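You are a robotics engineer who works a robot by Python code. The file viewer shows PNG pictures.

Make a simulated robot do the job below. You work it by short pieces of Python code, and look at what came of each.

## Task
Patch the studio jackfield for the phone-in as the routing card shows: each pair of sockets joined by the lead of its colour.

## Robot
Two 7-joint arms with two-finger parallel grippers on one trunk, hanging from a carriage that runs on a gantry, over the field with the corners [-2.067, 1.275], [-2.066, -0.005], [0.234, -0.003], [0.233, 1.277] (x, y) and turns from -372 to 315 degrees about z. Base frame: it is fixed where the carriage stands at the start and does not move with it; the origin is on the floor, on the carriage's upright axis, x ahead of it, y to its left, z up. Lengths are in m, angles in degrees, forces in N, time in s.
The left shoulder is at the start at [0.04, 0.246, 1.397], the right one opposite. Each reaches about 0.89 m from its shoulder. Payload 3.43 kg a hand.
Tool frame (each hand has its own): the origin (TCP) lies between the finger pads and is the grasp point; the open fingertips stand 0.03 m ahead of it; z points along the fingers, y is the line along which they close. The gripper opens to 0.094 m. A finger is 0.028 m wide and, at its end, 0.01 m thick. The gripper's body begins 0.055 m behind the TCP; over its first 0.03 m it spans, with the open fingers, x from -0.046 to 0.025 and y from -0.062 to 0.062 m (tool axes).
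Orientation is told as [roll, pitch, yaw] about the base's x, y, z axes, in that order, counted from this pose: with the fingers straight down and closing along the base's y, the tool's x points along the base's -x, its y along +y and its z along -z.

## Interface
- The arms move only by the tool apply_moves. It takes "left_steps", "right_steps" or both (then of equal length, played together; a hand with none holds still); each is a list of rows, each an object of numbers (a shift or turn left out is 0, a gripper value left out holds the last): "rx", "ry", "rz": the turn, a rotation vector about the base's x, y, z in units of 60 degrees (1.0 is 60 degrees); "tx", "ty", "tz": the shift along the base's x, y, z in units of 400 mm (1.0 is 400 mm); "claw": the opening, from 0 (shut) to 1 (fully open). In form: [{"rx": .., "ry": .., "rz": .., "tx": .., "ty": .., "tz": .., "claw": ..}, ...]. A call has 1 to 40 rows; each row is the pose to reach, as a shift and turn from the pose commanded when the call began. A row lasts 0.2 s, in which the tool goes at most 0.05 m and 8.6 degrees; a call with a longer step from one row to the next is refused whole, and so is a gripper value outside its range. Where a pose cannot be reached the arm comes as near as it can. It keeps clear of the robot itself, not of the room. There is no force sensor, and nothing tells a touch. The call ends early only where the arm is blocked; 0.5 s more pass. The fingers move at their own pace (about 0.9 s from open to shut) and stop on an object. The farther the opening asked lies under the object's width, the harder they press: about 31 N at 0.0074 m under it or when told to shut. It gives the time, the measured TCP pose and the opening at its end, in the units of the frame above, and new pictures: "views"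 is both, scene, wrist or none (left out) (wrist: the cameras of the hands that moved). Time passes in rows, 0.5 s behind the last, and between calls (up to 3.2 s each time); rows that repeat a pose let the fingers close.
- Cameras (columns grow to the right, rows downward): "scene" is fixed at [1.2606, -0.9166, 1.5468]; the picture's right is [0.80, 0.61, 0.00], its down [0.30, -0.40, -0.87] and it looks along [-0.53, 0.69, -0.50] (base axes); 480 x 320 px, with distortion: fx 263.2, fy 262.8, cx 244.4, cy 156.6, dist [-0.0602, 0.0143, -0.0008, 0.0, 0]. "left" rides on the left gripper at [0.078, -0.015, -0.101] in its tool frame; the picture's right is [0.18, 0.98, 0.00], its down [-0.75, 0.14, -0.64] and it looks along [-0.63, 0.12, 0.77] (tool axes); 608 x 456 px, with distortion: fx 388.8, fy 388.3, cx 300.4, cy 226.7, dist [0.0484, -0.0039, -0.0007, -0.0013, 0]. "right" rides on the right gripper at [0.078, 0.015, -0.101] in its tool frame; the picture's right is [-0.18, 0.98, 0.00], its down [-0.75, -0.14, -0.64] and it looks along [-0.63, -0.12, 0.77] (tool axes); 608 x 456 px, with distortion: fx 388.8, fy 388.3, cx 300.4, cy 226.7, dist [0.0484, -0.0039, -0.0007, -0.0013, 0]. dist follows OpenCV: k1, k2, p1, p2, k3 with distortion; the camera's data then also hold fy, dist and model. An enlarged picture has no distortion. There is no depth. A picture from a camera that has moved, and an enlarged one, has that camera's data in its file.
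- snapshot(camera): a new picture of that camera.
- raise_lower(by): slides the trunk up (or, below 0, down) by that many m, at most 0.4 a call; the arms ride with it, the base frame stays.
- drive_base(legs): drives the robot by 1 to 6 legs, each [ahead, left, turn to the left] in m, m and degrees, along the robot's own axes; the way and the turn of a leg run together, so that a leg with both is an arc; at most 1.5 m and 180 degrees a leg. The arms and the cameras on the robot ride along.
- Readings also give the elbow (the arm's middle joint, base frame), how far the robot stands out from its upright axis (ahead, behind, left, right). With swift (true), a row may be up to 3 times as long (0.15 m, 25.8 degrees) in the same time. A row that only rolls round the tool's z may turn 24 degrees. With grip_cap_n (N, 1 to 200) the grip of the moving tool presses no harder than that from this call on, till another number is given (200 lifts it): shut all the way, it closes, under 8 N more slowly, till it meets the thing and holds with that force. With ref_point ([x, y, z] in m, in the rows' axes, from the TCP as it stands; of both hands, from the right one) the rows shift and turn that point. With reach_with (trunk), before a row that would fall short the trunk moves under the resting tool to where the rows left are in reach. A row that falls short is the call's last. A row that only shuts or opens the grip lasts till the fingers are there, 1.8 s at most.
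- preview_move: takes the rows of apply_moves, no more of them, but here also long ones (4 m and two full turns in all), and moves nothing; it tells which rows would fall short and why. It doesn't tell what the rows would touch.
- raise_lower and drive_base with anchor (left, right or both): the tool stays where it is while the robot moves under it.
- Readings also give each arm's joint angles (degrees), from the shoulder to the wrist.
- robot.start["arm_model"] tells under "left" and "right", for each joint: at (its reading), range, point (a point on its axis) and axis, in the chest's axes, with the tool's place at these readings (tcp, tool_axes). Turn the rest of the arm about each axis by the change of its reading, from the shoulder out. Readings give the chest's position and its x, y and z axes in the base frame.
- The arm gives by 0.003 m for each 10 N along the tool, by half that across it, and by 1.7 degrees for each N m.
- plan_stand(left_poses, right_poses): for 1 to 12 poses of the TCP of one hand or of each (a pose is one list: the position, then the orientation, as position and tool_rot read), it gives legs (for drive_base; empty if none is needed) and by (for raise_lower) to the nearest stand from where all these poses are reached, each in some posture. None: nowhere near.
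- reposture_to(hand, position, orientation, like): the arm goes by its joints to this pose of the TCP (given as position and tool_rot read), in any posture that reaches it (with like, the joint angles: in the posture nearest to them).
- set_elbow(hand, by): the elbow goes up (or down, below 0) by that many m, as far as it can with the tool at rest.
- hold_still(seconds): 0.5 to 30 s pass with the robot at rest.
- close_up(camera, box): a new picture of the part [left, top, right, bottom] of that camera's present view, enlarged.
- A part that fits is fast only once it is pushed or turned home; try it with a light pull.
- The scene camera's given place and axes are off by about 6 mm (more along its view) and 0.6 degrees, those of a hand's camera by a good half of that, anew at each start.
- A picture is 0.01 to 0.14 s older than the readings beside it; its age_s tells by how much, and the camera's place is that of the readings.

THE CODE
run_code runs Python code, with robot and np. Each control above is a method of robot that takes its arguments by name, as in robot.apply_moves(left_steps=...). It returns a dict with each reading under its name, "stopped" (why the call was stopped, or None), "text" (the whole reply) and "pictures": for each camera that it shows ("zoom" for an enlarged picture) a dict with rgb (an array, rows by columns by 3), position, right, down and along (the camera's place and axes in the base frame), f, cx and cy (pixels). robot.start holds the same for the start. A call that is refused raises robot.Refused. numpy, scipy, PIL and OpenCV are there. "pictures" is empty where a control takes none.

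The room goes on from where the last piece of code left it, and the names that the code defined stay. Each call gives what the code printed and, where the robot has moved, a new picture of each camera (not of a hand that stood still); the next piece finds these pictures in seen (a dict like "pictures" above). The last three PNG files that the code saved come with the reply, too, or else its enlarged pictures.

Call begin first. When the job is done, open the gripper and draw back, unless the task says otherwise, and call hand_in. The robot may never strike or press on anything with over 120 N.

Request:
begin()

```text
The code runs in /workdir/runs/start0.
time_s: 0.0
left_position: [0.5216, 0.4341, 1.4227]
left_tool_rot: [0.0, 0.0, 0.1]
left_width: 0.0942
left_joint angles: [140.0, -1.2, 124.4, 69.5, 83.7, 57.1, -145.4]
left_elbow: [0.2733, 0.2645, 1.6449]
right_position: [0.4036, -0.3513, 1.3172]
right_tool_rot: [0.0, 0.0, 0.0]
right_width: 0.0939
right_joint angles: [-14.9, 136.0, 23.8, 118.6, -67.2, 38.8, 142.8]
right_elbow: [0.1322, -0.4743, 1.634]
trunk travel left (down, up): [-0.55, 0.231]
robot x, y, heading: [0.0003, 0.0007, 0.3]
stands out: [0.575, 0.094, 0.534, 0.556]
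chest position: [0.0008, 0.0001, 1.397]
chest axes: [[1.0, 0.0, 0.0], [0.0, 1.0, 0.0], [0.0, 0.0, 1.0]]
at 0 s; pictures: scene, right, left
```

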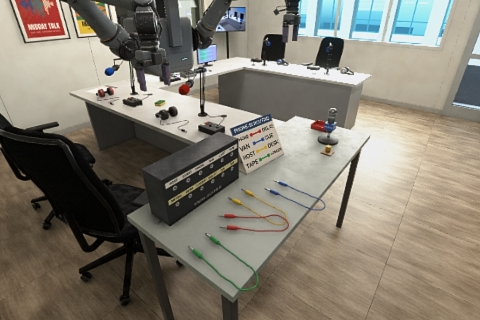

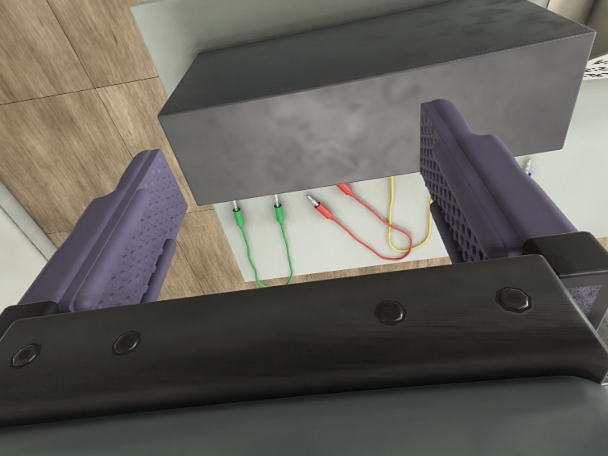

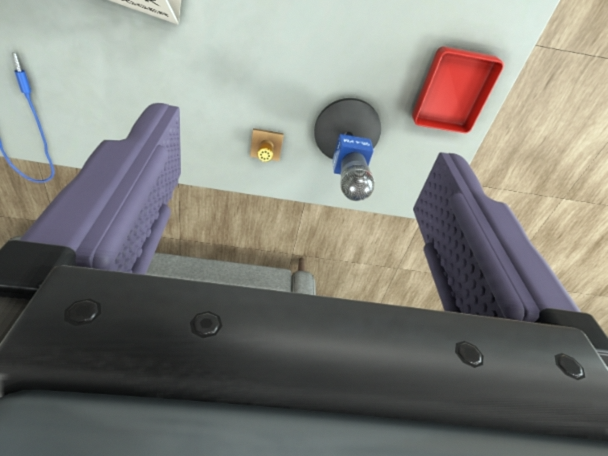

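```python
from PIL import Image
import cv2, json
def save(p, name, scale=1):
    im = Image.fromarray(p['rgb'] if isinstance(p, dict) else p)
    if scale!=1: im = im.resize((int(im.width*scale), int(im.height*scale)), Image.LANCZOS)
    im.save(name)
print(robot.start.keys())
for k,v in robot.start.items():
    if k!='pictures': print(k, v)
for c,p in robot.start['pictures'].items():
    print(c, {k:v for k,v in p.items() if k!='rgb'})
r=robot.close_up(camera='scene', box=[220,105,300,185]); save(r['pictures']['zoom'],'card.png')
print({k:v for k,v in r['pictures']['zoom'].items() if k!='rgb'})
r=robot.close_up(camera='scene', box=[140,130,250,230]); save(r['pictures']['zoom'],'jf.png')
r=robot.close_up(camera='scene', box=[170,160,350,310]); save(r['pictures']['zoom'],'leads.png')
```

```text
dict_keys(['stopped', 'text', 'time_s', 'left_position', 'left_tool_rot', 'left_width', 'left_joint angles', 'left_elbow', 'right_position', 'right_tool_rot', 'right_width', 'right_joint angles', 'right_elbow', 'trunk travel left (down, up)', 'robot x, y, heading', 'stands out', 'chest position', 'chest axes', 'pictures', 'arm_model'])
stopped None
text time_s: 0.0
left_position: [0.5216, 0.4341, 1.4227]
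left_tool_rot: [0.0, 0.0, 0.1]
left_width: 0.0942
left_joint angles: [140.0, -1.2, 124.4, 69.5, 83.7, 57.1, -145.4]
left_elbow: [0.2733, 0.2645, 1.6449]
right_position: [0.4036, -0.3513, 1.3172]
right_tool_rot: [0.0, 0.0, 0.0]
right_width: 0.0939
right_joint angles: [-14.9, 136.0, 23.8, 118.6, -67.2, 38.8, 142.8]
right_elbow: [0.1322, -0.4743, 1.634]
trunk travel left (down, up): [-0.55, 0.231]
robot x, y, heading: [0.0003, 0.0007, 0.3]
stands out: [0.575, 0.094, 0.534, 0.556]
chest position: [0.0008, 0.0001, 1.397]
chest axes: [[1.0, 0.0, 0.0], [0.0, 1.0, 0.0], [0.0, 0.0, 1.0]]
time_s 0.0
left_position [0.5216, 0.4341, 1.4227]
left_tool_rot [0.0, 0.0, 0.1]
left_width 0.0942
left_joint angles [140.0, -1.2, 124.4, 69.5, 83.7, 57.1, -145.4]
left_elbow [0.2733, 0.2645, 1.6449]
right_position [0.4036, -0.3513, 1.3172]
right_tool_rot [0.0, 0.0, 0.0]
right_width 0.0939
right_joint angles [-14.9, 136.0, 23.8, 118.6, -67.2, 38.8, 142.8]
right_elbow [0.1322, -0.4743, 1.634]
trunk travel left (down, up) [-0.55, 0.231]
robot x, y, heading [0.0003, 0.0007, 0.3]
stands out [0.575, 0.094, 0.534, 0.556]
chest position [0.0008, 0.0001, 1.397]
chest axes [[1.0, 0.0, 0.0], [0.0, 1.0, 0.0], [0.0, 0.0, 1.0]]
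arm_model {'left': {'at': [139.98, -1.18, 124.44, 69.47, 83.65, 57.14, -145.36], 'range': [[-66.0, 170.0], [-23.0, 147.0], [-147.0, 147.0], [2.0, 144.0], [-84.0, 84.0], [-115.0, 115.0], [-172.0, 172.0]], 'point': [[0.04, 0.1732, 0.0], [0.04, 0.2462, 0.0], [0.1053, 0.2441, 0.0778], [0.2717, 0.265, 0.2485], [0.4671, 0.4719, 0.2578], [0.5212, 0.4346, 0.2154], [0.5212, 0.4346, 0.1604]], 'axis': [[0.0, -1.0, 0.0], [-0.7659, 0.0, 0.643], [-0.6429, 0.0205, -0.7657], [-0.6242, 0.5654, 0.5392], [-0.4464, 0.3084, -0.84], [0.5683, 0.8228, 0.0001], [-0.0001, 0.0, 1.0]], 'slides': [False, False, False, False, False, False, False], 'tcp': [0.5212, 0.4346, 0.0254], 'tool_axes': [[-1.0, -0.0001, -0.0001], [-0.0001, 1.0, 0.0], [0.0001, 0.0, -1.0]]}, 'right': {'at': [-14.87, 135.96, 23.78, 118.62, -67.24, 38.83, 142.76], 'range': [[-66.0, 170.0], [-23.0, 147.0], [-147.0, 147.0], [2.0, 144.0], [-84.0, 84.0], [-115.0, 115.0], [-172.0, 172.0]], 'point': [[0.04, -0.1732, 0.0], [0.04, -0.2462, 0.0], [0.0588, -0.3168, 0.0706], [0.1324, -0.4726, 0.2365], [0.3644, -0.3211, 0.1709], [0.4034, -0.3508, 0.11], [0.4034, -0.3508, 0.055]], 'axis': [[0.0, -1.0, 0.0], [-0.9665, 0.0, 0.2567], [0.1845, -0.6952, 0.6948], [-0.2264, 0.6578, 0.7183], [0.6202, -0.4713, 0.6271], [0.6051, 0.7962, 0.0], [0.0001, 0.0, -1.0]], 'slides': [False, False, False, False, False, False, False], 'tcp': [0.4035, -0.3508, -0.08], 'tool_axes': [[-1.0, 0.0, -0.0001], [0.0, 1.0, 0.0], [0.0001, 0.0, -1.0]]}}
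scene {'position': array([ 1.2606, -0.9166,  1.5468]), 'right': array([0.796 , 0.6053, 0.    ]), 'down': array([ 0.3005, -0.3952, -0.868 ]), 'along': array([-0.5254,  0.691 , -0.4965]), 'f': 263.2, 'cx': 244.4, 'cy': 156.6, 'fy': 262.8, 'dist': array([-0.0602,  0.0143, -0.0008,  0.    ,  0.    ]), 'model': 'radial', 'age_s': 0.087}
right {'position': array([ 0.3257, -0.336 ,  1.4189]), 'right': array([ 1.844e-01,  9.828e-01, -1.000e-04]), 'down': array([ 0.7535, -0.1413,  0.6421]), 'along': array([ 0.6311, -0.1184, -0.7666]), 'f': 388.8, 'cx': 300.4, 'cy': 226.7, 'fy': 388.3, 'dist': array([ 0.0484, -0.0039, -0.0007, -0.0013,  0.    ]), 'model': 'radial', 'age_s': 0.086}
left {'position': array([0.4425, 0.419 , 1.5229]), 'right': array([-1.836e-01,  9.830e-01,  2.000e-04]), 'down': array([0.7545, 0.1408, 0.641 ]), 'along': array([ 0.63  ,  0.1179, -0.7675]), 'f': 388.8, 'cx': 300.4, 'cy': 226.7, 'fy': 388.3, 'dist': array([ 0.0484, -0.0039, -0.0007, -0.0013,  0.    ]), 'model': 'radial', 'age_s': 0.091}
{'position': array([ 1.2606, -0.9166,  1.5468]), 'right': array([0.796 , 0.6053, 0.    ]), 'down': array([ 0.3005, -0.3952, -0.868 ]), 'along': array([-0.5254,  0.691 , -0.4965]), 'f': 1047.0, 'cx': 177.3, 'cy': 206.3, 'age_s': 0.087}
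at 0 s; pictures: card.png, jf.png, leads.png
```

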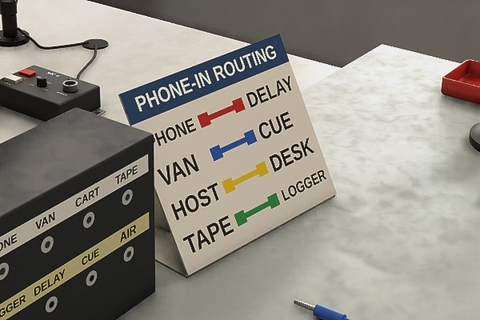

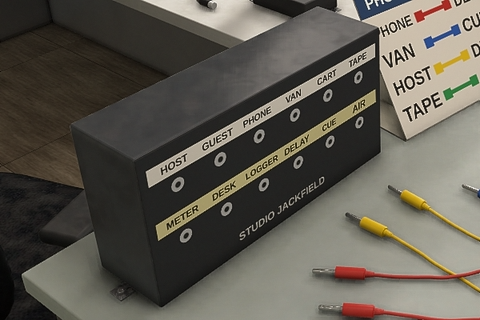

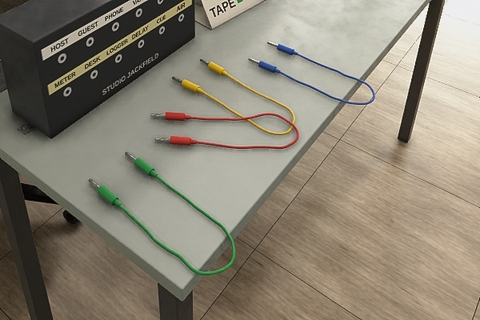

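```python
from scipy.spatial.transform import Rotation as Rot
np.set_printoptions(precision=4, suppress=True, linewidth=160)
def camR(p): return np.stack([p['right'],p['down'],p['along']],1)
def camK(p): return np.array([[p['f'],0,p['cx']],[0,p.get('fy',p['f']),p['cy']],[0,0,1.]])
def camD(p): return np.array(p['dist'],float) if 'dist' in p else np.zeros(5)
def ray(p,uv):
    n=cv2.undistortPoints(np.array([[uv]],float),camK(p),camD(p))[0,0]
    d=camR(p)@np.array([n[0],n[1],1.]); return np.array(p['position'],float), d/np.linalg.norm(d)
def proj(p,X):
    X=np.atleast_2d(np.array(X,float)); Xc=(X-p['position'])@camR(p)
    return cv2.projectPoints(Xc,np.zeros(3),np.zeros(3),camK(p),camD(p))[0][:,0]
def onz(p,uv,z):
    o,d=ray(p,uv); return o+d*(z-o[2])/d[2]
def onplane(p,uv,P0,n):
    o,d=ray(p,uv); return o+d*((np.array(P0)-o)@n)/(d@n)
def tri(obs):
    A=np.zeros((3,3));b=np.zeros(3);rs=[ray(p,uv) for p,uv in obs]
    for o,d in rs:
        M=np.eye(3)-np.outer(d,d);A+=M;b+=M@o
    X=np.linalg.solve(A,b)
    return X,np.array([np.linalg.norm(np.cross(X-o,d)) for o,d in rs])
S0=robot.start['pictures']['scene'];R0=robot.start['pictures']['right'];L0=robot.start['pictures']['left']
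print('green1',tri([(S0,(197,254)),(R0,(239,218))]))
print('green2',tri([(S0,(215,240)),(R0,(280,214))]))
print('red1',tri([(S0,(232,228)),(R0,(324,211))]))
print('blue',tri([(S0,(283,184)),(L0,(23,82))]))
print('box top front-left',tri([(S0,(163,181)),(R0,(198,205))]))
print('box top back-left',tri([(S0,(142,168)),(R0,(158,115))]))
print('box top back-right',tri([(S0,(221,132)),(R0,(595,32))]))
print('box top front-right',tri([(S0,(237,139)),(R0,(562,148))]))
save(S0,'s.png',3)
```

```text
green1 (array([ 0.7708, -0.5392,  0.8265]), array([0.0021, 0.0021]))
green2 (array([ 0.7766, -0.4578,  0.8266]), array([0.0032, 0.0032]))
red1 (array([ 0.7863, -0.3736,  0.8247]), array([0.0027, 0.0027]))
blue (array([ 0.7891, -0.0083,  0.8211]), array([0.0071, 0.0071]))
box top front-left (array([ 0.5912, -0.5074,  1.0312]), array([0.0078, 0.0078]))
box top back-left (array([ 0.4695, -0.5051,  1.0372]), array([0.006, 0.006]))
box top back-right (array([ 0.4779, -0.0808,  1.0236]), array([0.0083, 0.0083]))
box top front-right (array([ 0.5901, -0.091 ,  1.0287]), array([0.0013, 0.0013]))
at 0 s; pictures: s.png
```

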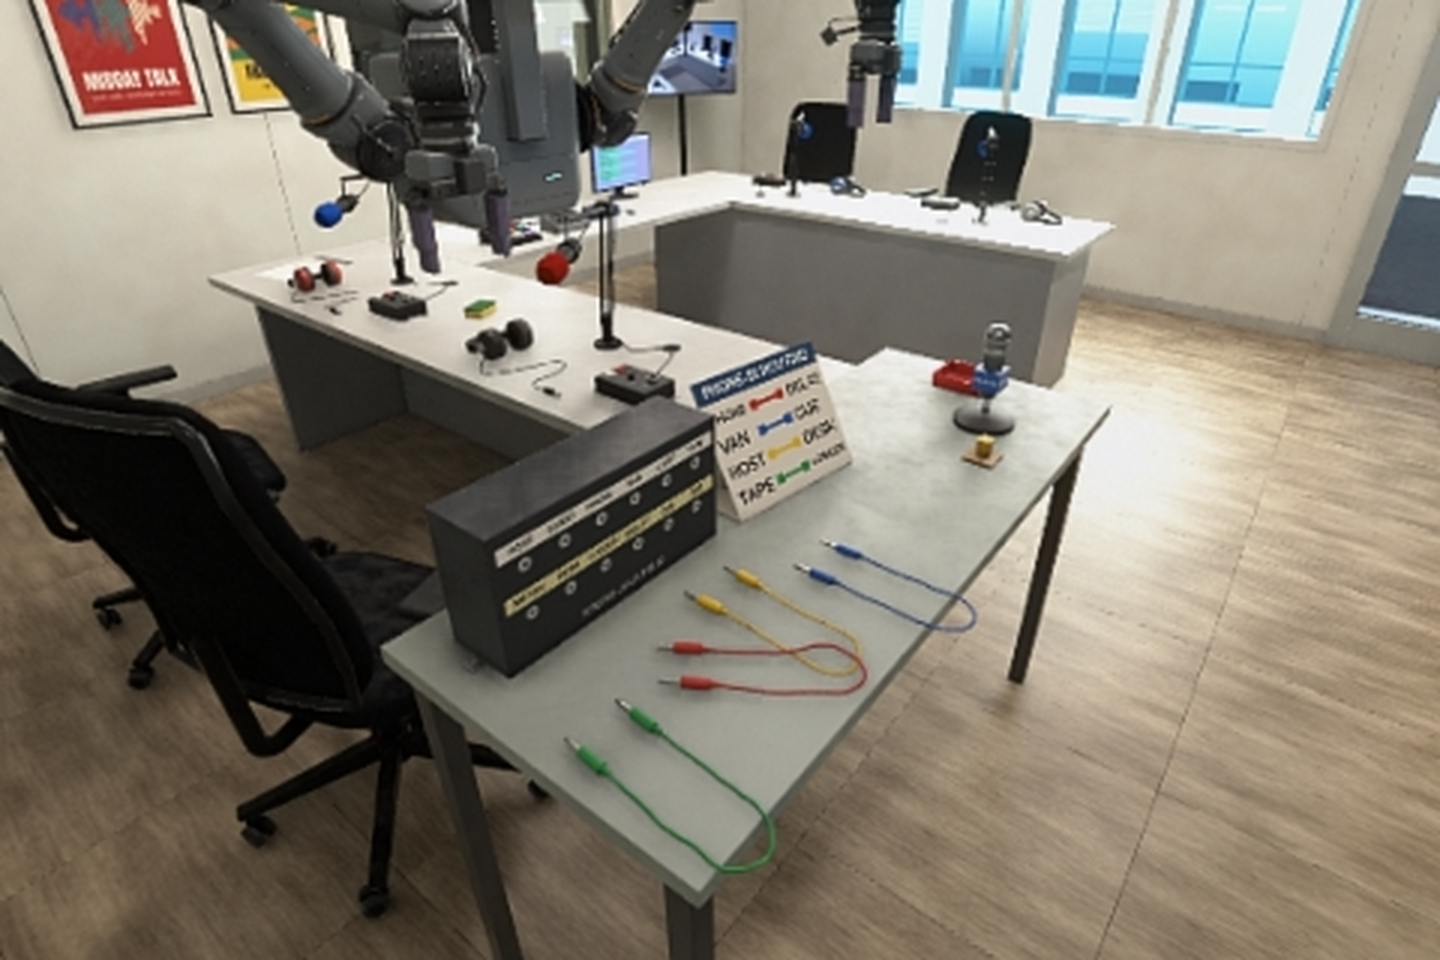

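```python
from scipy.optimize import least_squares
AM=robot.start['arm_model']
RT0=np.diag([-1.,1,-1])
def rpy2R(e): return Rot.from_euler('xyz',e,degrees=True).as_matrix()@RT0
def R2rpy(R): return Rot.from_matrix(R@RT0.T).as_euler('xyz',degrees=True)
def fk(hand,q,chest=np.array([0,0,1.397]),CR=np.eye(3),allpts=False):
    m=AM[hand];R=np.eye(3);t=np.zeros(3);pts=[]
    for i in range(7):
        a=np.array(m['axis'][i]);a=a/np.linalg.norm(a);p=np.array(m['point'][i])
        pts.append(chest+CR@(R@p+t))
        Ri=Rot.from_rotvec(a*np.radians(q[i]-m['at'][i])).as_matrix()
        t=t+R@(p-Ri@p);R=R@Ri
    P=chest+CR@(R@np.array(m['tcp'])+t);RR=CR@R@np.array(m['tool_axes']).T
    return (P,RR,np.array(pts)) if allpts else (P,RR)
def ik(hand,P,R,q0,chest=np.array([0,0,1.397]),CR=np.eye(3),w=0.002):
    rg=np.array(AM[hand]['range']);mid=rg.mean(1);half=(rg[:,1]-rg[:,0])/2
    def f(q):
        p,r=fk(hand,q,chest,CR)
        return np.r_[(p-P)*10,Rot.from_matrix(r@R.T).as_rotvec()*2,w*((q-mid)/half)**3*5]
    s=least_squares(f,np.clip(q0,rg[:,0]+1,rg[:,1]-1),bounds=(rg[:,0],rg[:,1]),max_nfev=80)
    return s.x,np.linalg.norm(s.fun[:6]),np.min(np.minimum(s.x-rg[:,0],rg[:,1]-s.x))
q0=np.array(AM['right']['at']);q0[6]-=180
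for ch in [(0,0,1.397),(0.2,0,1.397),(0.2,0,1.25)]:
    print(ch)
    for P,e in [((0.77,-0.54,0.85),(0,-30,180)),((0.77,-0.0,0.85),(0,-30,180)),((0.79,-0.37,0.85),(0,-30,210)),((0.63,-0.46,0.98),(0,-30,180)),((0.63,-0.14,0.98),(0,-30,180)),((0.63,-0.3,0.91),(0,-30,180))]:
        q,e_,mg=ik('right',np.array(P),rpy2R(e),q0,np.array(ch));print(P,e,q.round(0),round(e_,4),round(mg), fk('right',q,np.array(ch),allpts=True)[2][3].round(2))
```

```text
(0, 0, 1.397)
(0.77, -0.54, 0.85) (0, -30, 180) [-66. 147.   4.  74. -13.  24. -38.] 2.9934 0 [ 0.31 -0.43  1.48]
(0.77, -0.0, 0.85) (0, -30, 180) [-66. 147.  34.  97. -16.  15. -15.] 3.9201 0 [ 0.32 -0.42  1.49]
(0.79, -0.37, 0.85) (0, -30, 210) [-66. 147.  17.  82. -21.  15. -68.] 3.0696 0 [ 0.32 -0.42  1.49]
(0.63, -0.46, 0.98) (0, -30, 180) [-66. 147.  12.  74. -28.  39. -42.] 1.3915 0 [ 0.32 -0.43  1.49]
(0.63, -0.14, 0.98) (0, -30, 180) [-66. 147.  35.  94. -29.  27. -20.] 1.9369 0 [ 0.32 -0.42  1.49]
(0.63, -0.3, 0.91) (0, -30, 180) [-66. 147.  20.  89. -24.  27. -29.] 1.8797 0 [ 0.32 -0.42  1.49]
(0.2, 0, 1.397)
(0.77, -0.54, 0.85) (0, -30, 180) [-66. 145.  -2.  83. -15.  26. -40.] 1.929 0 [ 0.51 -0.44  1.48]
(0.77, -0.0, 0.85) (0, -30, 180) [-66. 147.  32. 109. -18.  14. -10.] 3.0238 0 [ 0.52 -0.42  1.49]
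(0.79, -0.37, 0.85) (0, -30, 210) [-66. 147.  13.  93. -25.  15. -64.] 2.004 0 [ 0.52 -0.42  1.49]
(0.63, -0.46, 0.98) (0, -30, 180) [-66. 147.   5.  88. -34.  40. -44.] 0.4039 0 [ 0.51 -0.43  1.48]
(0.63, -0.14, 0.98) (0, -30, 180) [-66. 147.  34. 111. -34.  24. -13.] 1.114 0 [ 0.52 -0.42  1.49]
(0.63, -0.3, 0.91) (0, -30, 180) [-66. 147.  15. 104. -27.  24. -27.] 1.017 0 [ 0.52 -0.42  1.49]
(0.2, 0, 1.25)
(0.77, -0.54, 0.85) (0, -30, 180) [-66. 147.   2.  71. -27.  45. -47.] 1.0459 0 [ 0.51 -0.43  1.34]
(0.77, -0.0, 0.85) (0, -30, 180) [-66. 147.  43. 105. -27.  22.  -7.] 2.2002 0 [ 0.52 -0.41  1.35]
(0.79, -0.37, 0.85) (0, -30, 210) [-66. 147.  26.  85. -47.  24. -72.] 1.1735 0 [ 0.52 -0.42  1.34]
(0.63, -0.46, 0.98) (0, -30, 180) [-59. 147.  15.  81. -70.  51. -66.] 0.0002 0 [ 0.5  -0.42  1.37]
(0.63, -0.14, 0.98) (0, -30, 180) [-66. 147.  55. 106. -62.  38. -17.] 0.5405 0 [ 0.52 -0.41  1.35]
(0.63, -0.3, 0.91) (0, -30, 180) [-66. 147.  33.  96. -59.  39. -37.] 0.2225 0 [ 0.52 -0.42  1.35]
at 0 s; pictures: none, as the robot has not moved
```

```python
import time
rng=np.random.default_rng(0)
def multi(hand,P,R,ch,CR=np.eye(3),n=12):
    rg=np.array(AM[hand]['range']);out=[]
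    for i in range(n):
        q,e_,mg=ik(hand,np.array(P),R,rng.uniform(rg[:,0],rg[:,1]),np.array(ch),CR)
        if e_<0.01 and not any(np.abs(q-o[0]).max()<20 for o in out): out.append((q,e_,mg))
    return sorted(out,key=lambda o:-o[2])
t=time.time()
for ch in [(0.2,0,1.397),(0.2,0,1.25)]:
    print(ch)
    for P,e in [((0.77,-0.54,0.85),(0,-30,180)),((0.77,-0.0,0.85),(0,-30,180)),((0.63,-0.46,0.98),(0,-30,180)),((0.63,-0.14,0.98),(0,-30,180)),((0.63,-0.3,0.91),(0,-30,180))]:
        print(P)
        for q,e_,mg in multi('right',P,rpy2R(e),ch,n=8): print('   ',q.round(0),round(e_,4),round(mg), fk('right',q,np.array(ch),allpts=True)[2][3].round(2))
print(time.time()-t)
poses=[[0.77,-0.54,0.85,0,-30,180],[0.77,0,0.85,0,-30,180],[0.63,-0.46,0.98,0,-30,180],[0.63,-0.14,0.98,0,-30,180],[0.63,-0.3,0.91,0,-30,180]]
print(robot.plan_stand(right_poses=poses)['text'])
```

```text
(0.2, 0, 1.397)
(0.77, -0.54, 0.85)
(0.77, -0.0, 0.85)
(0.63, -0.46, 0.98)
(0.63, -0.14, 0.98)
    [  92.   13. -130.   76.  -66.   37.  -29.] 0.0001 17 [ 0.58 -0.3   1.39]
(0.63, -0.3, 0.91)
    [  82.   26. -131.   65.  -70.   31.  -52.] 0.0001 14 [ 0.55 -0.37  1.33]
    [ 84. -14. 135.  68.  62.  36.  36.] 0.0 9 [ 0.57 -0.19  1.34]
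(0.2, 0, 1.25)
(0.77, -0.54, 0.85)
(0.77, -0.0, 0.85)
(0.63, -0.46, 0.98)
    [112.  -1. 131.  84.  58.  56.  11.] 0.0 16 [ 0.56 -0.26  1.36]
(0.63, -0.14, 0.98)
    [ 113.   15. -133.   91.  -65.   50.  -22.] 0.0 14 [ 0.55 -0.31  1.36]
(0.63, -0.3, 0.91)
    [ 106.   31. -139.   87.  -71.   39.  -44.] 0.0001 8 [ 0.54 -0.4   1.31]
    [109. -17. 142.  90.  56.  46.  25.] 0.0001 5 [ 0.56 -0.17  1.33]
6.530864477157593
legs: [[0.2345, 0.0002, 0.0], [0.0, 0.0, 30.0]]
by: -0.3
at 0 s; pictures: scene
```

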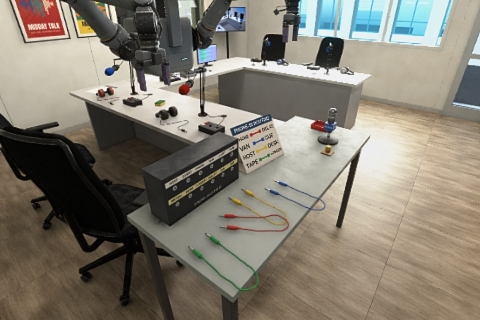

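```python
def rodr(a,th):
    K=np.array([[0,-a[2],a[1]],[a[2],0,-a[0]],[-a[1],a[0],0]]);return np.eye(3)+np.sin(th)*K+(1-np.cos(th))*K@K
MD={h:dict(ax=np.array([np.array(a)/np.linalg.norm(a) for a in AM[h]['axis']]),pt=np.array(AM[h]['point']),at=np.array(AM[h]['at']),rg=np.array(AM[h]['range']),tcp=np.array(AM[h]['tcp']),ta=np.array(AM[h]['tool_axes']).T) for h in AM}
def fkJ(hand,q):
    m=MD[hand];R=np.eye(3);t=np.zeros(3);pts=np.zeros((7,3));axs=np.zeros((7,3))
    for i in range(7):
        p=m['pt'][i];pts[i]=R@p+t;axs[i]=R@m['ax'][i]
        Ri=rodr(m['ax'][i],np.radians(q[i]-m['at'][i]));t=t+R@(p-Ri@p);R=R@Ri
    P=R@m['tcp']+t
    return P,R@m['ta'],np.vstack([np.cross(axs,P-pts).T,axs.T]),pts
def ik2(hand,P,R,q0,ch,hd,it=60):
    CR=rodr(np.array([0,0,1.]),np.radians(hd));Pl=CR.T@(np.array(P)-ch);Rl=CR.T@R
    rg=MD[hand]['rg'];q=np.clip(np.array(q0,float),rg[:,0]+1,rg[:,1]-1)
    W=np.array([1,1,1,.3,.3,.3])
    for k in range(it):
        p,r,J,pts=fkJ(hand,q)
        e=np.r_[Pl-p,cv2.Rodrigues(Rl@r.T)[0][:,0]]*W;J=J*W[:,None]
        Jp=J.T@np.linalg.inv(J@J.T+1e-4*np.eye(6))
        g=np.exp(-(q-rg[:,0])/15)-np.exp(-(rg[:,1]-q)/15)
        dq=Jp@e+(np.eye(7)-Jp@J)@g*(0.4 if k<it-6 else 0)
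        n=np.abs(dq).max()
        if n>0.4: dq*=0.4/n
        q=np.clip(q+np.degrees(dq),rg[:,0],rg[:,1])
        if n<2e-4: break
    p,r,J,pts=fkJ(hand,q)
    e=np.linalg.norm(np.r_[Pl-p,cv2.Rodrigues(Rl@r.T)[0][:,0]]*W)
    return q,e,np.min(np.minimum(q-rg[:,0],rg[:,1]-q)),ch+pts@CR.T
def multi2(hand,P,R,ch,hd,n=10):
    rg=MD[hand]['rg'];out=[]
    for i in range(n):
        o=ik2(hand,P,R,rng.uniform(rg[:,0],rg[:,1]),ch,hd,40)
        if o[1]<0.002 and not any(np.abs(o[0]-x[0]).max()<25 for x in out): out.append(o)
    return sorted(out,key=lambda o:-o[2])
WS=[((0.63,-0.3,0.91),(0,-30,180)),((0.63,-0.46,0.98),(0,-30,180)),((0.63,-0.14,0.98),(0,-30,180)),((0.79,-0.54,0.85),(0,-30,180)),((0.81,-0.37,0.85),(0,-30,210)),((0.80,-0.0,0.85),(0,-30,180)),((0.8,-0.3,1.05),(0,-30,180))]
t=time.time()
for hand,hds in [('right',[0,15,30,45,60]),('left',[-45,-60,-75,-90,-105,-120])]:
  for hd in hds:
    for zc in [1.1,1.2,1.3]:
        ch=np.array([0.233,0,zc]);best=None
        for o in multi2(hand,WS[0][0],rpy2R(WS[0][1]),ch,hd,8)[:3]:
            rs=[ik2(hand,P,rpy2R(e),o[0],ch,hd,40) for P,e in WS]
            ms=[round(r[2]) if r[1]<0.002 else -round(r[1]*1000) for r in rs]
            if best is None or sum(ms)>sum(best[0]): best=(ms,o[0].round(0),o[3][3].round(2))
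        print(hand,hd,zc,best)
print(time.time()-t)
```

```text
right 0 1.1 ([2, 18, -87, -118, 2, -431, -246], array([131., -21., 141., 105.,  60.,  57.,  21.]), array([ 0.53, -0.14,  1.29]))
right 0 1.2 ([2, 18, -106, -165, 1, -385, -209], array([117., -21., 140., 102.,  57.,  46.,  20.]), array([ 0.57, -0.14,  1.32]))
right 0 1.3 None
right 15 1.1 ([12, 3, 4, 1, -48, -205, -165], array([-27., 135.,   8., 118., -66.,  50., -35.]), array([ 0.53, -0.42,  1.3 ]))
right 15 1.2 ([13, 29, -14, -36, 18, -150, 1], array([125.,  -3., 142., 117.,  34.,  43.,   2.]), array([ 0.62, -0.15,  1.38]))
right 15 1.3 ([8, -75, 16, -261, 5, -78, -51], array([ 104.,   59., -140.,  104.,  -70.,   23.,  -38.]), array([ 0.59, -0.45,  1.32]))
right 30 1.1 ([15, 31, 5, 26, 28, 1, 19], array([134.,  -2., 116., 129.,  40.,  50.,  -9.]), array([ 0.62, -0.08,  1.33]))
right 30 1.2 ([19, 31, 8, 13, 24, 5, 21], array([120.,   6., 124., 125.,  41.,  36.,  -5.]), array([ 0.68, -0.1 ,  1.35]))
right 30 1.3 ([19, 32, 9, -102, 21, 7, 19], array([100.,   7., 128., 115.,  52.,  23.,   4.]), array([ 0.71, -0.09,  1.34]))
right 45 1.1 ([10, 31, 4, 31, 38, 11, 18], array([131.,  13.,  96., 134.,  39.,  46., -22.]), array([ 0.68, -0.05,  1.31]))
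right 45 1.2 ([15, 31, 4, 31, 28, 10, 31], array([117.,  23., 109., 129.,  43.,  31., -16.]), array([ 0.74, -0.07,  1.33]))
right 45 1.3 ([24, 22, 11, 20, 5, 18, 20], array([ 28., 111., -83., 119., -54.,  18., -40.]), array([ 0.64, -0.41,  1.38]))
right 60 1.1 ([12, 25, -10, -99, 45, 22, 16], array([127.,  34.,  77., 132.,  47.,  42., -31.]), array([ 0.76, -0.02,  1.26]))
right 60 1.2 ([16, 32, -8, 15, 36, 16, 27], array([122.,  45.,  95., 128.,  42.,  29., -26.]), array([ 0.79, -0.06,  1.31]))
right 60 1.3 ([24, 33, 6, 16, 46, 3, 14], array([-26., 118., -83., 120.,   5.,  23., -30.]), array([ 0.77, -0.19,  1.42]))
left -45 1.1 ([27, 4, 19, -138, 13, 3, -105], array([ 114.,   22., -120.,   86.,  -56.,   52.,   27.]), array([0.72, 0.  , 1.22]))
left -45 1.2 ([28, 4, 21, -160, 10, 11, -59], array([ 101.,   21., -119.,   82.,  -56.,   42.,   22.]), array([ 0.73, -0.01,  1.25]))
left -45 1.3 ([29, -10, 24, -189, -28, 19, -13], array([  89.,   18., -118.,   73.,  -55.,   36.,   15.]), array([ 0.72, -0.03,  1.28]))
left -60 1.1 ([22, 15, 5, -91, 25, -118, -144], array([ 117.,   46., -119.,  102.,  -62.,   43.,   31.]), array([ 0.78, -0.  ,  1.2 ]))
left -60 1.2 ([25, 21, 11, -92, 30, 2, 3], array([ 101.,   46., -115.,   99.,  -59.,   33.,   26.]), array([ 0.79, -0.02,  1.24]))
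left -60 1.3 ([28, 23, 18, -121, 30, 18, 13], array([  86.,   43., -111.,   90.,  -57.,   25.,   18.]), array([ 0.78, -0.03,  1.27]))
left -75 1.1 ([26, 4, 5, -160, 23, 19, 6], array([-29., 119.,  21., 117., -49.,  42.,  38.]), array([ 0.79, -0.01,  1.24]))
left -75 1.2 None
left -75 1.3 ([27, 26, 12, -54, 36, 39, 5], array([  76.,   69., -100.,  103.,  -59.,   18.,   19.]), array([ 0.81, -0.04,  1.26]))
left -90 1.1 ([17, 22, -4, 4, 36, 7, 8], array([ 20., 119., -33., 128., -47.,  41.,  37.]), array([ 0.78, -0.01,  1.25]))
left -90 1.2 ([22, 12, -4, 2, 30, 22, 20], array([ 76.,  99., -88., 122., -67.,  23.,  25.]), array([ 0.82, -0.02,  1.21]))
left -90 1.3 ([30, 21, 6, 4, 45, 39, 30], array([ 59.,  92., -90., 114., -51.,  17.,  20.]), array([ 0.82, -0.06,  1.29]))
left -105 1.1 ([11, 23, -105, -12, 22, 12, 2], array([ 54., 134., -68., 133., -56.,  42.,  28.]), array([ 0.76, -0.01,  1.23]))
left -105 1.2 ([14, 29, -8, 9, 31, 22, 3], array([-11., 138., -67., 130.,  12.,  32.,  37.]), array([ 0.69, -0.22,  1.42]))
left -105 1.3 ([23, 40, 6, 21, 46, 27, 16], array([  1., 115., -69., 121.,  -6.,  23.,  28.]), array([ 0.77, -0.19,  1.42]))
left -120 1.1 None
left -120 1.2 ([16, 22, 6, 24, 9, 7, -2], array([137.,  47.,  90., 128.,  62.,  28.,  39.]), array([ 0.59, -0.42,  1.35]))
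left -120 1.3 ([24, 23, 12, 45, 22, 4, 19], array([-13., 117., -92., 120.,  30.,  24.,  31.]), array([ 0.69, -0.34,  1.42]))
9.592572450637817
at 0 s; pictures: none, as the robot has not moved
```

```python
WS=[((0.63,-0.3,0.91),(0,-30,180)),((0.63,-0.46,0.98),(0,-30,180)),((0.63,-0.14,0.98),(0,-30,180)),((0.63,-0.2,0.91),(0,-30,180)),((0.79,-0.54,0.85),(0,-30,180)),((0.81,-0.37,0.85),(0,-30,210)),((0.80,-0.0,0.85),(0,-30,180)),((0.8,-0.3,1.05),(0,-30,180))]
for hd in [25,32,40,48]:
    for zc in [1.22,1.28,1.34]:
        ch=np.array([0.233,0,zc])
        for q0 in [[28,111,-83,119,-54,18,-40],[120,6,124,125,41,36,-5],[-20,130,-20,120,-40,30,-40]]:
            o=ik2('right',WS[0][0],rpy2R(WS[0][1]),q0,ch,hd)
            rs=[ik2('right',P,rpy2R(e),o[0],ch,hd,60) for P,e in WS]
            ms=[round(r[2]) if r[1]<0.002 else -round(r[1]*1000) for r in rs]
            print(hd,zc,ms,o[0].round(0),o[3][3].round(2))
```

```text
25 1.22 [-83, 17, 7, 4, -201, -3, 13, -190] [  92.   87. -105.  116.  -84.   19.  -39.] [ 0.56 -0.49  1.21]
25 1.22 [20, 33, 5, 11, 5, 22, 3, 16] [114.  -0. 127. 121.  48.  34.   1.] [ 0.67 -0.09  1.34]
25 1.22 [24, 17, 16, 20, -69, -19, -147, 1] [-29. 122.  -9. 120. -57.  32. -32.] [ 0.6  -0.42  1.36]
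25 1.28 [-3, 23, 10, 9, -161, 4, 13, -98] [  91.   83. -117.  111.  -84.   15.  -40.] [ 0.58 -0.48  1.27]
25 1.28 [18, 31, 5, 11, -80, 21, 3, 15] [103.   1. 129. 115.  52.  27.   6.] [ 0.69 -0.09  1.34]
25 1.28 [21, 23, 15, 10, -167, -109, -206, 6] [-45. 119.  -2. 115. -52.  27. -32.] [ 0.62 -0.42  1.38]
25 1.34 [9, 29, 14, 14, -101, 8, 7, -17] [  80.   78. -116.  104.  -75.   12.  -42.] [ 0.6  -0.46  1.31]
25 1.34 [16, 25, 5, 11, -195, 19, -88, 15] [ 93.   2. 131. 107.  56.  21.  11.] [ 0.69 -0.09  1.34]
25 1.34 [5, 31, 6, -16, -258, -196, -273, 8] [-61. 123.   3. 109. -41.  25. -30.] [ 0.65 -0.39  1.4 ]
32 1.22 [20, 15, 13, 17, -17, 5, -74, 7] [-11. 120. -31. 124. -55.  30. -33.] [ 0.6  -0.41  1.37]
32 1.22 [20, 31, 10, 16, 11, 24, 6, 24] [114.   8. 122. 124.  45.  32.  -5.] [ 0.7  -0.09  1.34]
32 1.22 [20, 15, 13, 17, -17, 5, -74, 7] [-11. 120. -31. 124. -55.  30. -33.] [ 0.6  -0.41  1.37]
32 1.28 [26, 23, 16, 19, -138, -67, -148, 13] [-24. 112. -24. 118. -54.  24. -34.] [ 0.63 -0.42  1.37]
32 1.28 [20, 34, 10, 14, -50, 22, 7, 22] [103.  10. 127. 118.  50.  25.   0.] [ 0.72 -0.08  1.34]
32 1.28 [26, 23, 16, 19, -138, -67, -148, 12] [-25. 113. -24. 118. -53.  24. -34.] [ 0.63 -0.42  1.38]
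32 1.34 [10, 31, 10, 13, -27, 10, 19, -69] [ 33.  89. -70. 108. -74.  11. -43.] [ 0.6  -0.46  1.32]
32 1.34 [17, 28, 10, 13, -185, 20, 7, 19] [ 92.  10. 130. 110.  55.  19.   6.] [ 0.72 -0.08  1.33]
32 1.34 [19, 31, 13, 3, -221, -167, -226, 16] [-47. 107.  -7. 111. -52.  20. -36.] [ 0.65 -0.41  1.38]
40 1.22 [18, 12, 8, 13, 10, 18, -6, 10] [  7. 122. -56. 126. -52.  28. -36.] [ 0.61 -0.39  1.38]
40 1.22 [17, 31, 7, 12, 17, 26, 9, 33] [116.  19. 117. 127.  42.  30. -11.] [ 0.73 -0.08  1.34]
40 1.22 [18, 12, 8, 13, 10, 18, -6, 10] [  7. 122. -56. 126. -51.  28. -36.] [ 0.61 -0.39  1.38]
40 1.28 [23, 20, 12, 19, -105, 2, 18, 17] [ -0. 113. -55. 121. -49.  22. -36.] [ 0.64 -0.4   1.39]
40 1.28 [23, 34, 11, 17, -38, 22, 9, 29] [105.  22. 124. 121.  46.  23.  -6.] [ 0.75 -0.08  1.34]
40 1.28 [23, 20, 12, 19, -105, 0, 18, 17] [ -3. 114. -53. 121. -47.  23. -35.] [ 0.65 -0.39  1.39]
40 1.34 [31, 29, 5, 15, 10, 11, 21, 23] [  4. 102. -59. 113. -53.  16. -39.] [ 0.65 -0.41  1.38]
40 1.34 [18, 32, 14, 15, -228, 20, 10, 25] [ 91.  21. 129. 113.  52.  17.   1.] [ 0.75 -0.08  1.33]
40 1.34 [30, 28, 5, 15, 10, 11, 21, 23] [-11. 104. -48. 114. -47.  18. -37.] [ 0.66 -0.4   1.4 ]
48 1.22 [16, 9, 4, 10, 38, 32, 11, 11] [ 17. 128. -76. 128. -46.  27. -39.] [ 0.63 -0.36  1.4 ]
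48 1.22 [16, 32, 3, 9, 32, 27, 11, 32] [119.  30. 111. 128.  39.  28. -18.] [ 0.75 -0.08  1.34]
48 1.22 [16, 9, 4, 10, 38, 32, 11, 11] [ 16. 128. -76. 128. -45.  27. -39.] [ 0.63 -0.36  1.4 ]
48 1.28 [21, 18, 8, 16, 28, 18, 17, 18] [ 11. 118. -77. 122. -40.  22. -38.] [ 0.66 -0.36  1.41]
48 1.28 [21, 35, 7, 16, -23, 21, 11, 39] [111.  36. 121. 123.  37.  23. -14.] [ 0.77 -0.1   1.36]
48 1.28 [21, 18, 8, 16, 28, 22, 17, 18] [  7. 119. -75. 123. -37.  23. -37.] [ 0.67 -0.35  1.42]
48 1.34 [29, 28, 14, 23, 29, 14, 21, 24] [ 10. 108. -79. 115. -38.  18. -38.] [ 0.68 -0.36  1.42]
48 1.34 [17, 40, 14, 15, -268, 18, 11, 32] [ 94.  36. 130. 115.  45.  17.  -7.] [ 0.78 -0.09  1.34]
48 1.34 [28, 28, 14, 23, 29, 14, 21, 24] [ -1. 109. -72. 116. -34.  19. -36.] [ 0.7  -0.35  1.42]
at 0 s; pictures: none, as the robot has not moved
```

```python
r=robot.drive_base(legs=[[0.232,0,0],[0,0,47.5]])
print(r['text'])
```

```text
time_s: 3.8
left_position: [0.2599, 0.6783, 1.4214]
left_tool_rot: [-0.1, -0.1, 48.0]
left_width: 0.0942
left_joint angles: [140.0, -1.2, 124.4, 69.5, 83.7, 57.1, -145.4]
left_elbow: [0.2204, 0.3786, 1.6462]
right_position: [0.7651, 0.0655, 1.3178]
right_tool_rot: [0.0, 0.1, 48.0]
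right_width: 0.0939
right_joint angles: [-14.9, 136.0, 23.8, 118.6, -67.3, 38.9, 142.8]
right_elbow: [0.6753, -0.2171, 1.6345]
trunk travel left (down, up): [-0.55, 0.231]
robot x, y, heading: [0.2314, 0.0008, 47.7]
stands out: [0.575, 0.094, 0.534, 0.556]
chest position: [0.2332, -0.0004, 1.3952]
chest axes: [[0.6687, 0.7435, 0.0], [-0.7435, 0.6687, 0.0002], [0.0002, -0.0002, 1.0]]
at 4 s; pictures: scene, right, left
```

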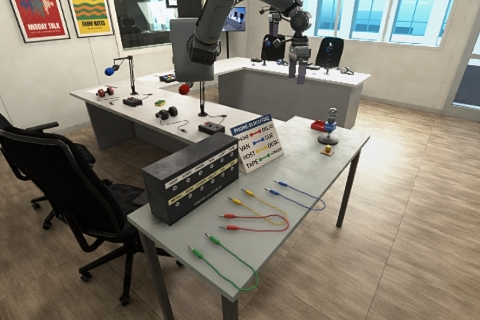

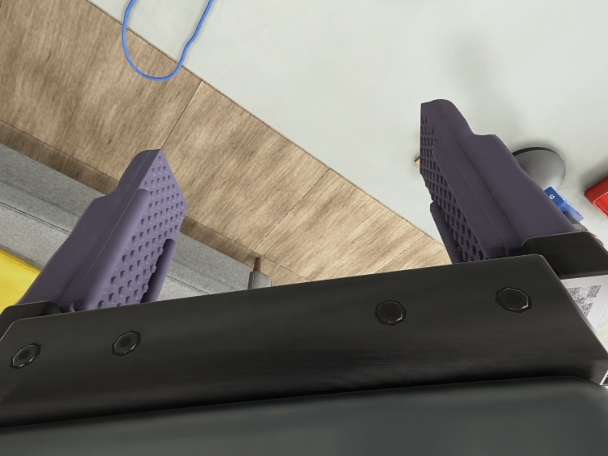

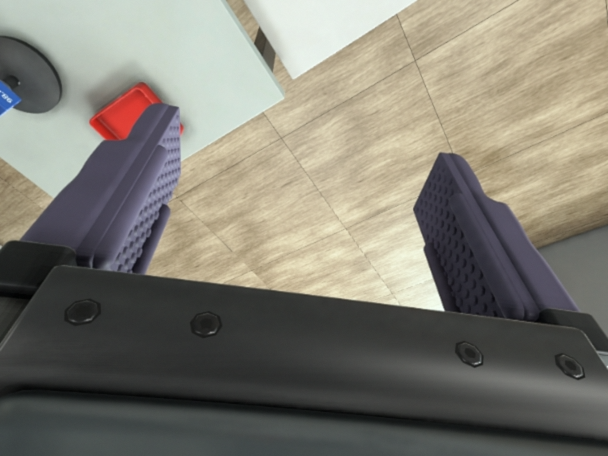

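```python
ST={}
CMD={}
def upd(r):
    for k,v in r.items():
        if k not in('pictures','text'): ST[k]=v
    return r
def meas(h='right'): return np.array(ST[h+'_position'],float),rpy2R(ST[h+'_tool_rot'])
def sync(h='right'): CMD[h]=meas(h)
def rows_for(h,way,claw=None,ds=0.04,da=7.0,hold=0):
    P0,R0_=CMD[h];rows=[];Pa,Ra=P0,R0_
    for P,R in way:
        P=np.array(P,float)
        if R is None: R=Ra
        R=np.array(R,float)
        if R.shape==(3,): R=rpy2R(R)
        rv=Rot.from_matrix(R@Ra.T).as_rotvec()
        n=int(max(1,np.ceil(np.linalg.norm(P-Pa)/ds-1e-6),np.ceil(np.degrees(np.linalg.norm(rv))/da-1e-6)))
        for i in range(1,n+1):
            Pi=Pa+(P-Pa)*i/n;Ri=Rot.from_rotvec(rv*i/n).as_matrix()@Ra
            t=(Pi-P0)/0.4;w=np.degrees(Rot.from_matrix(Ri@R0_.T).as_rotvec())/60
            row=dict(tx=float(t[0]),ty=float(t[1]),tz=float(t[2]),rx=float(w[0]),ry=float(w[1]),rz=float(w[2]))
            if claw is not None: row['claw']=float(claw)
            rows.append(row)
        Pa,Ra=P,R
    rows+= [dict(rows[-1]) for i in range(hold)]
    return rows,(Pa,Ra)
def status(h='right'):
    P,R=meas(h);Pc,Rc=CMD[h]
    print(h,'t',ST['time_s'],'pos',P,'rot',ST[h+'_tool_rot'],'w',ST[h+'_width'],'err mm',((P-Pc)*1000).round(1),'deg',np.degrees(Rot.from_matrix(R@Rc.T).as_rotvec()).round(2),'q',np.round(ST[h+'_joint angles']).astype(int),'chest z',ST['chest position'][2])
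def go(way,h='right',claw=None,ds=0.04,da=7.0,hold=0,quiet=False,**kw):
    rows,end=rows_for(h,way,claw,ds,da,hold)
    assert len(rows)<=40,len(rows)
    r=upd(robot.apply_moves(**{h+'_steps':rows},**kw))
    CMD[h]=end
    if not quiet or r['stopped']: status(h)
    if r['stopped']:
        print('STOPPED',r['stopped']);print(r['text']);raise RuntimeError('stopped')
    return r
def prev(way,h='right',**kw):
    rows,end=rows_for(h,way,**kw);r=robot.preview_move(**{h+'_steps':rows});print(len(rows),r['text']);return r
r=upd(robot.raise_lower(by=-0.065));print(r['text'])
sync('right');sync('left')
prev([((0.80,-0.12,1.2),(0,0,115)),((0.82,-0.28,1.08),(0,0,180))])
```

```text
time_s: 5.2
left_position: [0.2595, 0.6781, 1.3579]
left_tool_rot: [0.0, 0.0, 48.0]
left_width: 0.0942
left_joint angles: [139.7, -1.4, 124.1, 69.8, 83.5, 56.7, -145.8]
left_elbow: [0.2197, 0.3783, 1.5838]
right_position: [0.7638, 0.0648, 1.2518]
right_tool_rot: [0.0, 0.0, 48.0]
right_width: 0.0939
right_joint angles: [-15.1, 135.9, 23.6, 118.7, -66.9, 38.5, 142.9]
right_elbow: [0.6752, -0.2189, 1.5704]
trunk travel left (down, up): [-0.485, 0.296]
robot x, y, heading: [0.2314, 0.0008, 47.7]
stands out: [0.575, 0.094, 0.533, 0.557]
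chest position: [0.2341, 0.0, 1.3344]
chest axes: [[0.6688, 0.7434, 0.0001], [-0.7434, 0.6688, 0.0], [-0.0001, -0.0001, 1.0]]
20 every row is in reach
at 5 s; pictures: scene, right, left
```

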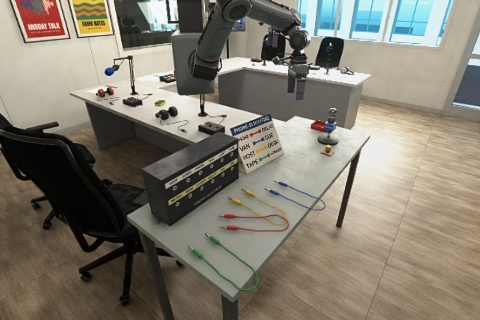

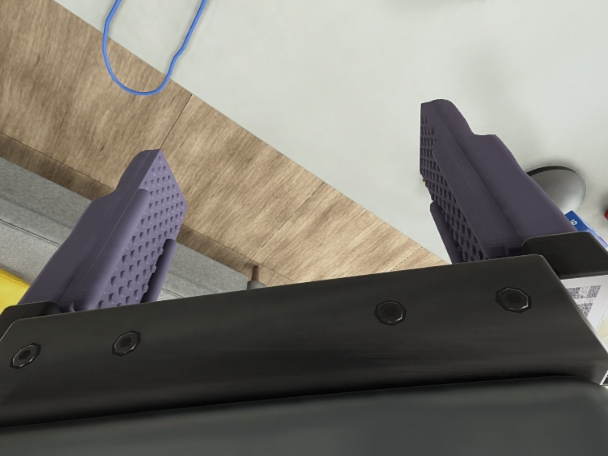

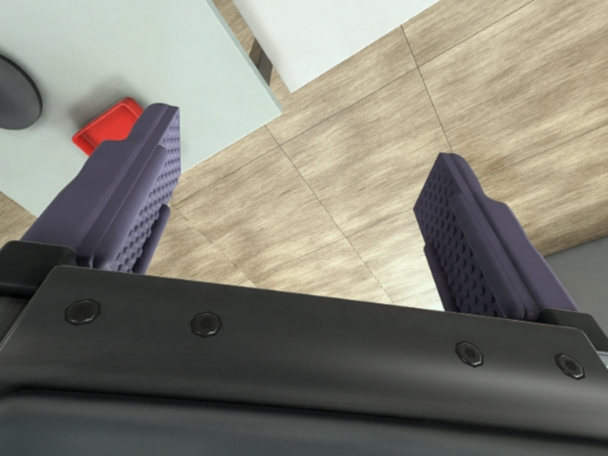

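```python
r=go([((0.80,-0.12,1.2),(0,0,115)),((0.82,-0.28,1.08),(0,0,180))],hold=2)
```

```text
right t 9.7 pos [ 0.8198 -0.2785  1.0809] rot [-0.3, 0.1, -180.1] w 0.0939 err mm [-0.2  1.5  0.9] deg [ 0.3 -0.1 -0.1] q [ 24 131 -63 118 -45  19 -37] chest z 1.3337
at 10 s; pictures: scene, right
```

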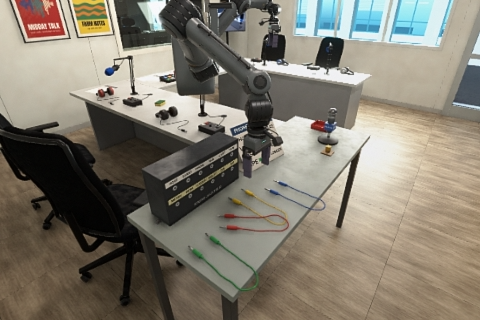

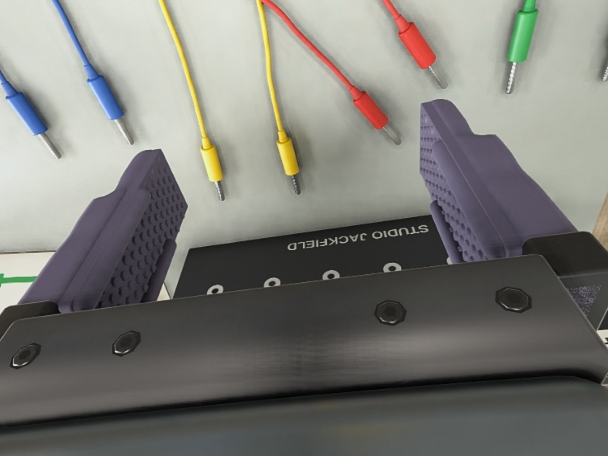

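```python
VIEWS=[]
def snap(cam='right',keep=True):
    r=upd(robot.snapshot(camera=cam));p=r['pictures'][cam]
    if cam!='scene':
        p['tcp'],p['R']=meas(cam)
    return p
def zoom(box,cam='right'):
    r=upd(robot.close_up(camera=cam,box=[int(b) for b in box]));p=r['pictures']['zoom']
    if cam!='scene': p['tcp'],p['R']=meas(cam)
    return p
TOP0=snap()
r=go([((0.78,-0.30,1.0),(0,-30,180))],hold=3)
p=snap();VIEWS.append(p)
print({k:v for k,v in p.items() if k!='rgb'})
print('cam in tool',p['R'].T@(p['position']-p['tcp']),p['R'].T@camR(p))
save(p['rgb'][::-1,::-1],'v.png',2)
```

```text
right t 11.4 pos [ 0.7813 -0.3     1.0004] rot [-0.1, -29.7, -180.0] w 0.0939 err mm [1.3 0.  0.4] deg [ 0.09 -0.3  -0.05] q [  2 112 -53  96 -62  39 -50] chest z 1.3336
{'position': array([ 0.898 , -0.3155,  1.0512]), 'right': array([-0.16  , -0.9828,  0.092 ]), 'down': array([-0.3323,  0.1413,  0.9326]), 'along': array([-0.9295,  0.1186, -0.3491]), 'f': 388.8, 'cx': 300.4, 'cy': 226.7, 'fy': 388.3, 'dist': array([ 0.0484, -0.0039, -0.0007, -0.0013,  0.    ]), 'model': 'radial', 'age_s': 0.101, 'tcp': array([ 0.7813, -0.3   ,  1.0004]), 'R': array([[ 0.8686, -0.0009, -0.4955],
       [ 0.    , -1.    ,  0.0017],
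       [-0.4955, -0.0015, -0.8686]])}
cam in tool [ 0.0762  0.0153 -0.102 ] [[-0.1846 -0.7507 -0.6344]
 [ 0.9828 -0.1424 -0.1173]
 [-0.0024 -0.6452  0.764 ]]
at 11 s; pictures: scene, right, v.png
```

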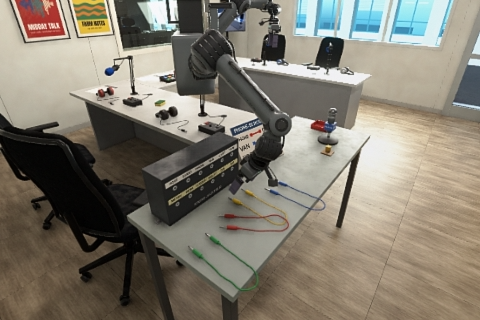

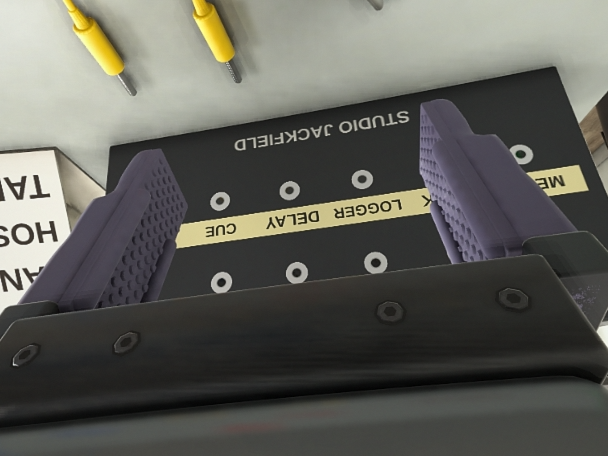

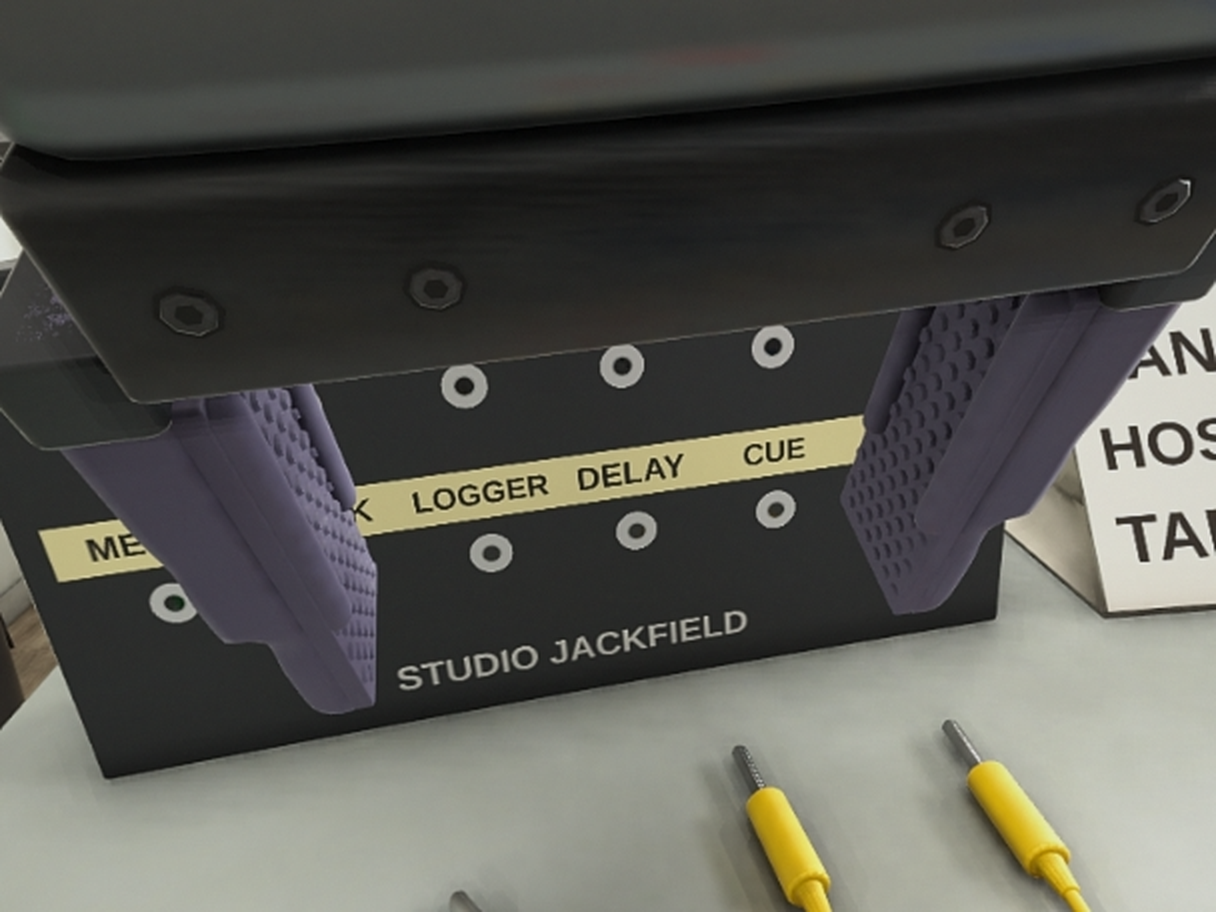

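```python
poses=[((0.72,-0.42,1.02),(0,-30,180)),((0.68,-0.42,0.94),(0,-30,180)),((0.70,-0.36,0.98),(0,-20,160)),((0.68,-0.27,0.94),(0,-40,180)),((0.68,-0.18,0.94),(0,-30,180)),((0.70,-0.16,1.02),(0,-30,195)),((0.66,-0.24,1.0),(0,-30,180)),((0.74,-0.28,1.04),(12,-25,180))]
prev(poses)
```

```text
28 every row is in reach
at 11 s; pictures: scene
```

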